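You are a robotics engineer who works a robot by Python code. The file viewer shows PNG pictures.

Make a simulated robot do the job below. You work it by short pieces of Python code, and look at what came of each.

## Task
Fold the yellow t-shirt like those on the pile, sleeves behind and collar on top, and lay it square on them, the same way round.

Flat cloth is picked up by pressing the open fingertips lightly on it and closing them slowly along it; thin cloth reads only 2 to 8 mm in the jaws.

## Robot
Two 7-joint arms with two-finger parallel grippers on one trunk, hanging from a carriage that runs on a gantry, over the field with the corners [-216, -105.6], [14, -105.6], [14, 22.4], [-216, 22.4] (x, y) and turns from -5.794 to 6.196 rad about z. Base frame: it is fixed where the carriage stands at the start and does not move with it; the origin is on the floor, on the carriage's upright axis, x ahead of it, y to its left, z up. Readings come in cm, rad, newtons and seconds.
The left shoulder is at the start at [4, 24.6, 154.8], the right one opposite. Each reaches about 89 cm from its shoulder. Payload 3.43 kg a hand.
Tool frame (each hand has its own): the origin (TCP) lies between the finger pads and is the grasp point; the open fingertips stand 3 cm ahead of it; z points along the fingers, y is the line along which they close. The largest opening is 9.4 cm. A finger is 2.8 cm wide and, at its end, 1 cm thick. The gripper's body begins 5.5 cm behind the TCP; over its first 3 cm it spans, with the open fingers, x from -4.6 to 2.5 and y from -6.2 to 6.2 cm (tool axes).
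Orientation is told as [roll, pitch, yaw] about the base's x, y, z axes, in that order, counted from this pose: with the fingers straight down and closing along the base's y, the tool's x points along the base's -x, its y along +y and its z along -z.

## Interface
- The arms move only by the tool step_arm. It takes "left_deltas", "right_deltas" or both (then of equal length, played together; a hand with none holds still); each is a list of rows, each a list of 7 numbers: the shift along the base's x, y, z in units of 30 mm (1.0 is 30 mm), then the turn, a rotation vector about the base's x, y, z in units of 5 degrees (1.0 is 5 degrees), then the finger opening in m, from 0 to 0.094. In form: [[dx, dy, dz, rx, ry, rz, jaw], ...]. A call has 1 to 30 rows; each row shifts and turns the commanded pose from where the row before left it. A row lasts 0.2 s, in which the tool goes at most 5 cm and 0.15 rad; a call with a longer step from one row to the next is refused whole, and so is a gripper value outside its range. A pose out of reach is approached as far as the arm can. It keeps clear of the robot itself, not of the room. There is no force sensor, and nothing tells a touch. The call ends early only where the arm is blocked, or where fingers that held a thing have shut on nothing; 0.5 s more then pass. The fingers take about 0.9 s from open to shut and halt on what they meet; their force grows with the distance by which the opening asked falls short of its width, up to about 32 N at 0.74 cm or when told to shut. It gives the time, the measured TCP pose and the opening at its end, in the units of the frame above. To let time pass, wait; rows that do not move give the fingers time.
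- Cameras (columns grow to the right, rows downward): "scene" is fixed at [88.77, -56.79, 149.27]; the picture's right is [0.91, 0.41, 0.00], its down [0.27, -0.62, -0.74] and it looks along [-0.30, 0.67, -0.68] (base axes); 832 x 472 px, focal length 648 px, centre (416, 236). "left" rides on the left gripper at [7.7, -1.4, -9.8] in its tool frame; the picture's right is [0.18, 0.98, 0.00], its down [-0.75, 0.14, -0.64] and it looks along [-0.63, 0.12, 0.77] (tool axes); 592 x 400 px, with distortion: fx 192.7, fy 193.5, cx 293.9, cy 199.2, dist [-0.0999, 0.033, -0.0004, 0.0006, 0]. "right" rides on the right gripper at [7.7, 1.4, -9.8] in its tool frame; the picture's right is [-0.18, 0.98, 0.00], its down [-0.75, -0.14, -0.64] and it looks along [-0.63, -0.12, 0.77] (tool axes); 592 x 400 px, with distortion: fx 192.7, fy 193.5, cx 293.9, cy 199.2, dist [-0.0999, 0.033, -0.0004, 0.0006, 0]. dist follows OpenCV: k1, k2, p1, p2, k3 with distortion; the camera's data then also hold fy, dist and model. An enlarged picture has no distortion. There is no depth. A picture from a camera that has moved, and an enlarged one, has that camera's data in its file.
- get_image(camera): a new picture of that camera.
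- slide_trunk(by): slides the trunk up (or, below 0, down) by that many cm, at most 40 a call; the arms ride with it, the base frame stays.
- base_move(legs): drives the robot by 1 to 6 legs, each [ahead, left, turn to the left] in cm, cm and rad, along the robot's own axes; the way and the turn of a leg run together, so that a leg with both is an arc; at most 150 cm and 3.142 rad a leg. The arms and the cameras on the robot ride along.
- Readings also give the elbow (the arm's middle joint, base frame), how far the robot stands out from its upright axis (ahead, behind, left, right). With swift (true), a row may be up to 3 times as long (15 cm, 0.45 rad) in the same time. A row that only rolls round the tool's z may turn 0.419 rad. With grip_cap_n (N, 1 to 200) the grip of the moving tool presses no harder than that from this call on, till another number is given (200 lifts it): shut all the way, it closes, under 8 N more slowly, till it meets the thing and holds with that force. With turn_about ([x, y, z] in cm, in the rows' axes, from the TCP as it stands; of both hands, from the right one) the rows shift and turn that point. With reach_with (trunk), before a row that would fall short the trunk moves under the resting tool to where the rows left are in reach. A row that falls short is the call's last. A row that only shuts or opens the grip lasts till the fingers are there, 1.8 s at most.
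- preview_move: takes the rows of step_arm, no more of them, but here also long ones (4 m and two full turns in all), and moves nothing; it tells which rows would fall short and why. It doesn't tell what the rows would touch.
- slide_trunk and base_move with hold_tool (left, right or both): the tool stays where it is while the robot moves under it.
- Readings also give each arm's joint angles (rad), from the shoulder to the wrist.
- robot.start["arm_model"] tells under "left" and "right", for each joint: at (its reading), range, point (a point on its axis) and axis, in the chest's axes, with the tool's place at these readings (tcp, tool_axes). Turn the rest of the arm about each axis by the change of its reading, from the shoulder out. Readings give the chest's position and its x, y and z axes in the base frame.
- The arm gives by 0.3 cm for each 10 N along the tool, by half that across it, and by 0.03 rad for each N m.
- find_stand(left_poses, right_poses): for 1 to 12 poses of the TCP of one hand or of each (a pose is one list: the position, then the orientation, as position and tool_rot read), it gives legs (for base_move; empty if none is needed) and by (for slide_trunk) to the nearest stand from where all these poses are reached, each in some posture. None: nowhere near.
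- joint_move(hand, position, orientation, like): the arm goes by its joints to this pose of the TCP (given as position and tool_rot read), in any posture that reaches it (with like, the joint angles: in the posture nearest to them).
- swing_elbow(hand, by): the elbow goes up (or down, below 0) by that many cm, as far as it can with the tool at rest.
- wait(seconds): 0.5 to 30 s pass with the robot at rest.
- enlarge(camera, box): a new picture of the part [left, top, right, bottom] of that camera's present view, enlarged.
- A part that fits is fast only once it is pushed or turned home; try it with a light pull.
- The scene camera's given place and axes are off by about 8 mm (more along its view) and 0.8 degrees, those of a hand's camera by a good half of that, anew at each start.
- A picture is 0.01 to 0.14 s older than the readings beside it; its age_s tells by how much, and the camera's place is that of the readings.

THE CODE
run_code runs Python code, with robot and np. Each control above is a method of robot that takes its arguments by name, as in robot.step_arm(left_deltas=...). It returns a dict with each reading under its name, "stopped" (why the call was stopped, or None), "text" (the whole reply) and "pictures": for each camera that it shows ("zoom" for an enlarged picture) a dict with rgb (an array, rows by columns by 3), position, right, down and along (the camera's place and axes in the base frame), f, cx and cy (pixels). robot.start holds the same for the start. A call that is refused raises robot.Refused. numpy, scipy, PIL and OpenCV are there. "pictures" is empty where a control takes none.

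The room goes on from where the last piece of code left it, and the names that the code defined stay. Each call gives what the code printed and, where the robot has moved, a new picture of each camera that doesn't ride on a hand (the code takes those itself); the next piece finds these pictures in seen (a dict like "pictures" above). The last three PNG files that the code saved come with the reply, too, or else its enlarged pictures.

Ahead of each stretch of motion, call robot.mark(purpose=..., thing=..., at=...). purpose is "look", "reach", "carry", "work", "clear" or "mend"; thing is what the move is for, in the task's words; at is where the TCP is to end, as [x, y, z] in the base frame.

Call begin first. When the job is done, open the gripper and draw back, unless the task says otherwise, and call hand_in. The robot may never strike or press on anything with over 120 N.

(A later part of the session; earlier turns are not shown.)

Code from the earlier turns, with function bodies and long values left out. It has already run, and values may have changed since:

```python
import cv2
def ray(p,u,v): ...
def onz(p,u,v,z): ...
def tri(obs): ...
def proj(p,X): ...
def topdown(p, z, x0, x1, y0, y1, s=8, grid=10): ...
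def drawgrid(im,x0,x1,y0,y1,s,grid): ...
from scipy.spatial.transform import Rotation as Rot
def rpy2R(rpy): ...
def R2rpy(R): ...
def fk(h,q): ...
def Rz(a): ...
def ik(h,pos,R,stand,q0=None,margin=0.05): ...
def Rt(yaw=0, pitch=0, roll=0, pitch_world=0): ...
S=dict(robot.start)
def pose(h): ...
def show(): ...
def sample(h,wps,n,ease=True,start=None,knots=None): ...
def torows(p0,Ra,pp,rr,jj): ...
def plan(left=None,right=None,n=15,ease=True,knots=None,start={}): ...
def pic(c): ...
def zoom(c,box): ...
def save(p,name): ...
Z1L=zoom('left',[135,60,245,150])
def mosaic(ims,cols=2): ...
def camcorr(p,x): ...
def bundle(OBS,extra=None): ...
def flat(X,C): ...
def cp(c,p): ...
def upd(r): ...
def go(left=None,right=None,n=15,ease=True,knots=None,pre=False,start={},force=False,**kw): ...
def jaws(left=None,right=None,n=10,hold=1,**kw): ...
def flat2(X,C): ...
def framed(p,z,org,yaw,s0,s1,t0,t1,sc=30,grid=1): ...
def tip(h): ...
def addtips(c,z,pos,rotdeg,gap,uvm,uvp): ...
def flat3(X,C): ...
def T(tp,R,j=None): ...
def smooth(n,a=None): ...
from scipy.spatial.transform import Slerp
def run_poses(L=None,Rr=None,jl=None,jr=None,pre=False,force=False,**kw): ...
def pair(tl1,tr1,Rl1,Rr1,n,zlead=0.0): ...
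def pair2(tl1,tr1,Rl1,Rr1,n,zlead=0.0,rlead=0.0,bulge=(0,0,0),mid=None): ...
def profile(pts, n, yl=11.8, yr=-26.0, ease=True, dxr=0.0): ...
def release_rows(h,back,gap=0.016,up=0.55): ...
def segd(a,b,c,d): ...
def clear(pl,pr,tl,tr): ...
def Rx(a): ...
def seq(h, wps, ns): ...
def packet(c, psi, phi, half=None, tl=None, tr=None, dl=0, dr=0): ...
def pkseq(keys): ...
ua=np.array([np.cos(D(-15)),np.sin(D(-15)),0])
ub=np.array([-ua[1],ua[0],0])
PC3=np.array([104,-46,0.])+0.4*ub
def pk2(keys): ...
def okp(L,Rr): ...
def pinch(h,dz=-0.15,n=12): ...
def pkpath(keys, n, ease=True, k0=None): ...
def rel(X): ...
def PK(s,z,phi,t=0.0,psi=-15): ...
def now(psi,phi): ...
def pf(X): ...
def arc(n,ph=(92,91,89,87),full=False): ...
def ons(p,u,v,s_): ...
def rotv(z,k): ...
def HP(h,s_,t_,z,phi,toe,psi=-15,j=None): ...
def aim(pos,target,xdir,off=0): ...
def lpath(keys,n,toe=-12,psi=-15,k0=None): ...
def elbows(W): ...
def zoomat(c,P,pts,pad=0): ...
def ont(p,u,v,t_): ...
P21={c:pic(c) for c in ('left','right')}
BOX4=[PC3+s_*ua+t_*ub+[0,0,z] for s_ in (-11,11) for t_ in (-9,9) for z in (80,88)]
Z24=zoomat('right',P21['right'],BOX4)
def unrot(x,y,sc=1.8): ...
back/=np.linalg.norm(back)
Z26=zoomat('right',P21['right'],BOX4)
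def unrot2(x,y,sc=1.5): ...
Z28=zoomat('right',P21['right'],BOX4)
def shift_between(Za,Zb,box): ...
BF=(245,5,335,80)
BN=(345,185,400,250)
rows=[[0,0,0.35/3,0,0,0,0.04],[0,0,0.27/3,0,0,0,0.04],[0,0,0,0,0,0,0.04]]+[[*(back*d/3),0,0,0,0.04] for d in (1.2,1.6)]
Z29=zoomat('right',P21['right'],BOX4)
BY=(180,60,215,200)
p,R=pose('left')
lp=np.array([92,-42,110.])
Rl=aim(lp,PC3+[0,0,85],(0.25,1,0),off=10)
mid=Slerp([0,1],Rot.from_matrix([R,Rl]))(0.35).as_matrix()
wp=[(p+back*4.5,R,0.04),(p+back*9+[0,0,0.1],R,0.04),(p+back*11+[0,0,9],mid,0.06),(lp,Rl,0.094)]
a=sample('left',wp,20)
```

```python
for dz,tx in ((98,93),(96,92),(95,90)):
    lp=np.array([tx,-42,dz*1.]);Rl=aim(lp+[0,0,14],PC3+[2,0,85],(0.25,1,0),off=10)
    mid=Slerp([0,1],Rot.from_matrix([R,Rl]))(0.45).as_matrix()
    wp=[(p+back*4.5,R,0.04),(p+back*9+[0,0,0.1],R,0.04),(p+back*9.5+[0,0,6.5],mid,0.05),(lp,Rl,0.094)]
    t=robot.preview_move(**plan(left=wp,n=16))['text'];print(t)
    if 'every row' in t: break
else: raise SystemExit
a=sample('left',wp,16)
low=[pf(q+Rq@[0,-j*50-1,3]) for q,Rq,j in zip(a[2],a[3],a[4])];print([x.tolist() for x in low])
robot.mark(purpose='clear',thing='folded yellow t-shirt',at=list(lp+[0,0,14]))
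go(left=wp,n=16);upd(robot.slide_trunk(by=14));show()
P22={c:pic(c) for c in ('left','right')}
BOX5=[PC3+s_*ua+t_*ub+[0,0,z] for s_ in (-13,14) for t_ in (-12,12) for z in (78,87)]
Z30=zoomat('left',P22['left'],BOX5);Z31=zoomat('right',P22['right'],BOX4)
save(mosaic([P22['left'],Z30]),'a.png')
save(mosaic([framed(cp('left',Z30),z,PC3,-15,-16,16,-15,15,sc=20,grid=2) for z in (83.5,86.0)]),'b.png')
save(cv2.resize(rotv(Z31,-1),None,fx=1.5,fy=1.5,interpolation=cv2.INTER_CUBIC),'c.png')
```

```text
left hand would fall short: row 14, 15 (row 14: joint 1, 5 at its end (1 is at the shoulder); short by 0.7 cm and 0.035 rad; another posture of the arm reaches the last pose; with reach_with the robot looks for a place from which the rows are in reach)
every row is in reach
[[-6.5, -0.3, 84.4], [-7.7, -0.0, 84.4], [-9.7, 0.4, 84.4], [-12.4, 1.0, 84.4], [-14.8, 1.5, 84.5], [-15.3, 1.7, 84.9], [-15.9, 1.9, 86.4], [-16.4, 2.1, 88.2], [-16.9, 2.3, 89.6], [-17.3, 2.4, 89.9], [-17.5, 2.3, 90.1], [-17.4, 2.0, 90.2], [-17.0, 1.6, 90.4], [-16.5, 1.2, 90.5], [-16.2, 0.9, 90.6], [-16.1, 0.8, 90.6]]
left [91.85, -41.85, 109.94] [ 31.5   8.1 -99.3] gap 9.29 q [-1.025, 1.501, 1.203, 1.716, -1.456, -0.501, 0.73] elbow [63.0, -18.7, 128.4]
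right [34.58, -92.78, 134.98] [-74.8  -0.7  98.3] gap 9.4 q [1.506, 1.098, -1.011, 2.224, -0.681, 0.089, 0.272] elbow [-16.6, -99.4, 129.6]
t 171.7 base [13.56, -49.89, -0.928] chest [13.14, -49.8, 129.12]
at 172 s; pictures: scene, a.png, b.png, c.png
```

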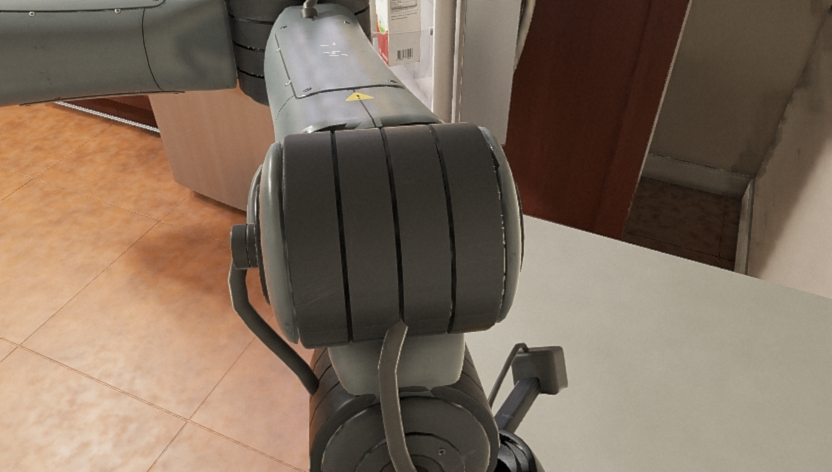

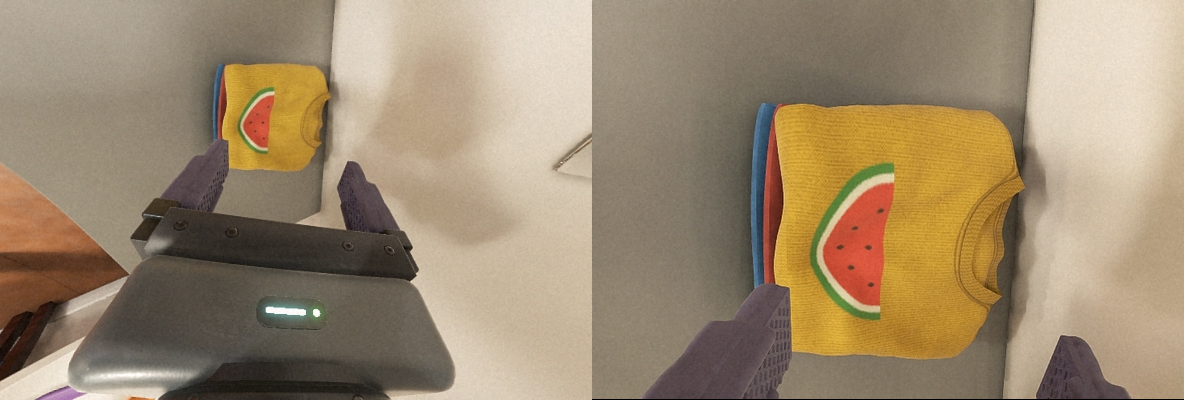

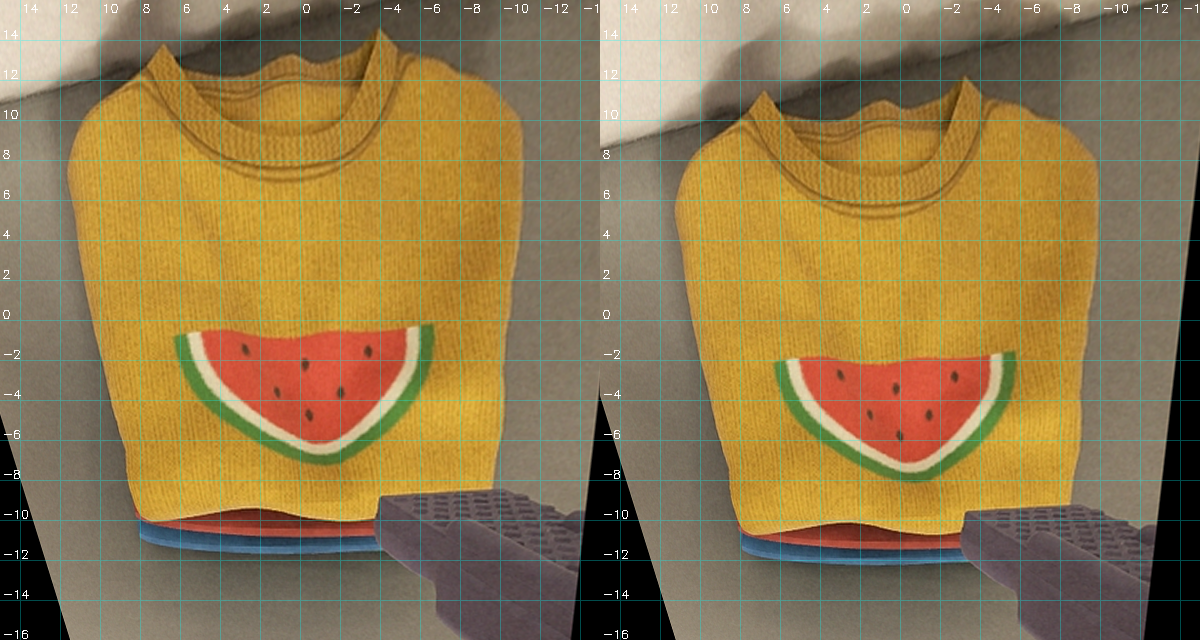

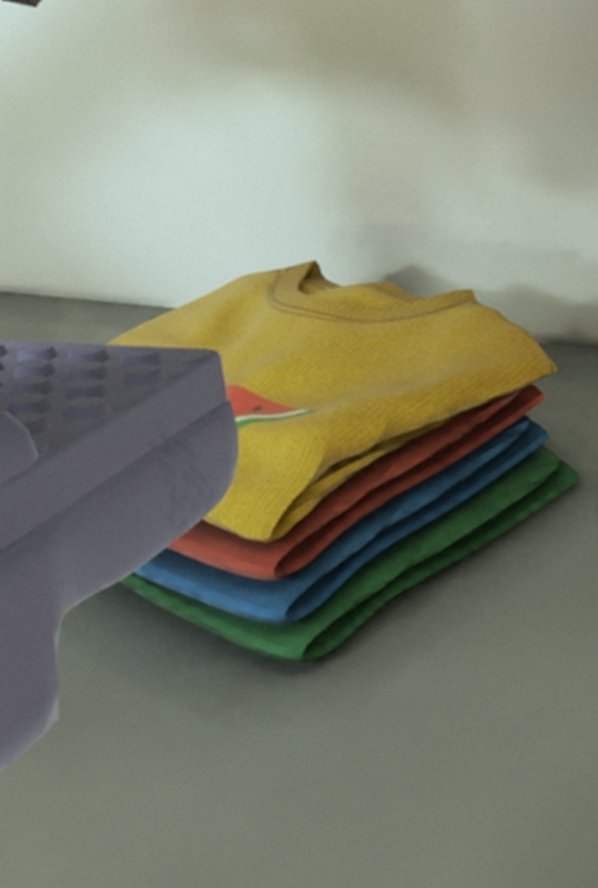

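```python
lc=cp('left',Z30);rc=cp('right',Z31)
M={'collar L':((1025-592,188),(316,261)),'collar R':((1002-592,297),(473,290)),'back collar mid':((1006-592,243),(385,281)),'melon R':((880-592,319),(310,410)),'front collar':((957-592,250),(330,318)),'shoulder R':((962-592,351),(557,371))}
for k,(a,b) in M.items():
    X,e=tri([(lc,*a),(rc,*unrot2(*b))]);print(k,pf(X),np.round(e,2))
for nm,z,b in [('red far right',82.9,(535,386)),('green far right',78.5,(579,479)),('green near right',78.5,(318,658))]:
    print(nm,pf(onz(rc,*unrot2(*b),z)))
im=framed(lc,85.3,PC3,-15,-16,16,-15,15,sc=20,grid=0)
hsv=cv2.cvtColor(im,cv2.COLOR_RGB2HSV);m=((hsv[...,0]>14)&(hsv[...,0]<30)&(hsv[...,1]>130)).astype(np.uint8)
cs=max(cv2.findContours(m,cv2.RETR_EXTERNAL,cv2.CHAIN_APPROX_NONE)[0],key=cv2.contourArea);m=np.zeros_like(m);cv2.drawContours(m,[cs],-1,1,-1)
for s_ in (-8,-4,0,4,7,9):
    r=np.nonzero(m[int((16-s_)*20)])[0];print('s',s_,'t',round(15-r.min()/20,1),round(15-r.max()/20,1),'w',round((r.max()-r.min())/20,1))
rr,cc=np.nonzero(m);print('centre',16-rr.mean()/20,15-cc.mean()/20,'length',(rr.max()-rr.min())/20,'area',m.sum()/400)
old=framed(cp('left',Z1L),83.4,PC3,-15,-16,16,-15,15,sc=20,grid=0)
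h2=cv2.cvtColor(old,cv2.COLOR_RGB2HSV);m2=(((h2[...,0]<10)|(h2[...,0]>172))&(h2[...,1]>110)).astype(np.uint8)
c2=max(cv2.findContours(m2,cv2.RETR_EXTERNAL,cv2.CHAIN_APPROX_NONE)[0],key=cv2.contourArea);cv2.drawContours(im,[c2],-1,(255,0,0),2);print('pile area',cv2.contourArea(c2)/400)
save(im,'a.png')
```

```text
collar L [11.2  6.8 86.3] [0.03 0.03]
collar R [12.2 -3.3 86.2] [0.01 0.01]
back collar mid [11.1  1.9 86. ] [0.1 0.1]
melon R [-2.4 -5.2 87.2] [0.19 0.19]
front collar [ 5.3  0.7 86.6] [0.33 0.33]
shoulder R [ 9.6 -9.8 84.6] [0.23 0.23]
red far right [ 9.8 -7.7 82.9]
green far right [ 9.3 -9.3 78.5]
green near right [-8.8 -8.  78.5]
s -8 t 8.6 -8.9 w 17.4
s -4 t 9.4 -9.2 w 18.7
s 0 t 10.3 -9.6 w 20.0
s 4 t 11.0 -10.1 w 21.0
s 7 t 11.2 -10.1 w 21.3
s 9 t 10.2 -9.6 w 19.8
centre 0.9860537414801573 0.281440639048677 length 23.4 area 413.74
pile area 363.76875
at 172 s; pictures: a.png
```

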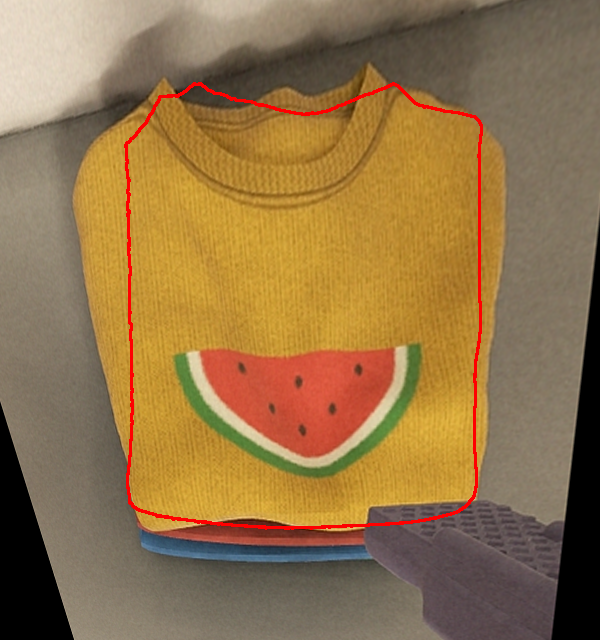

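Request:
hand_in()

```text
Handed in.
```

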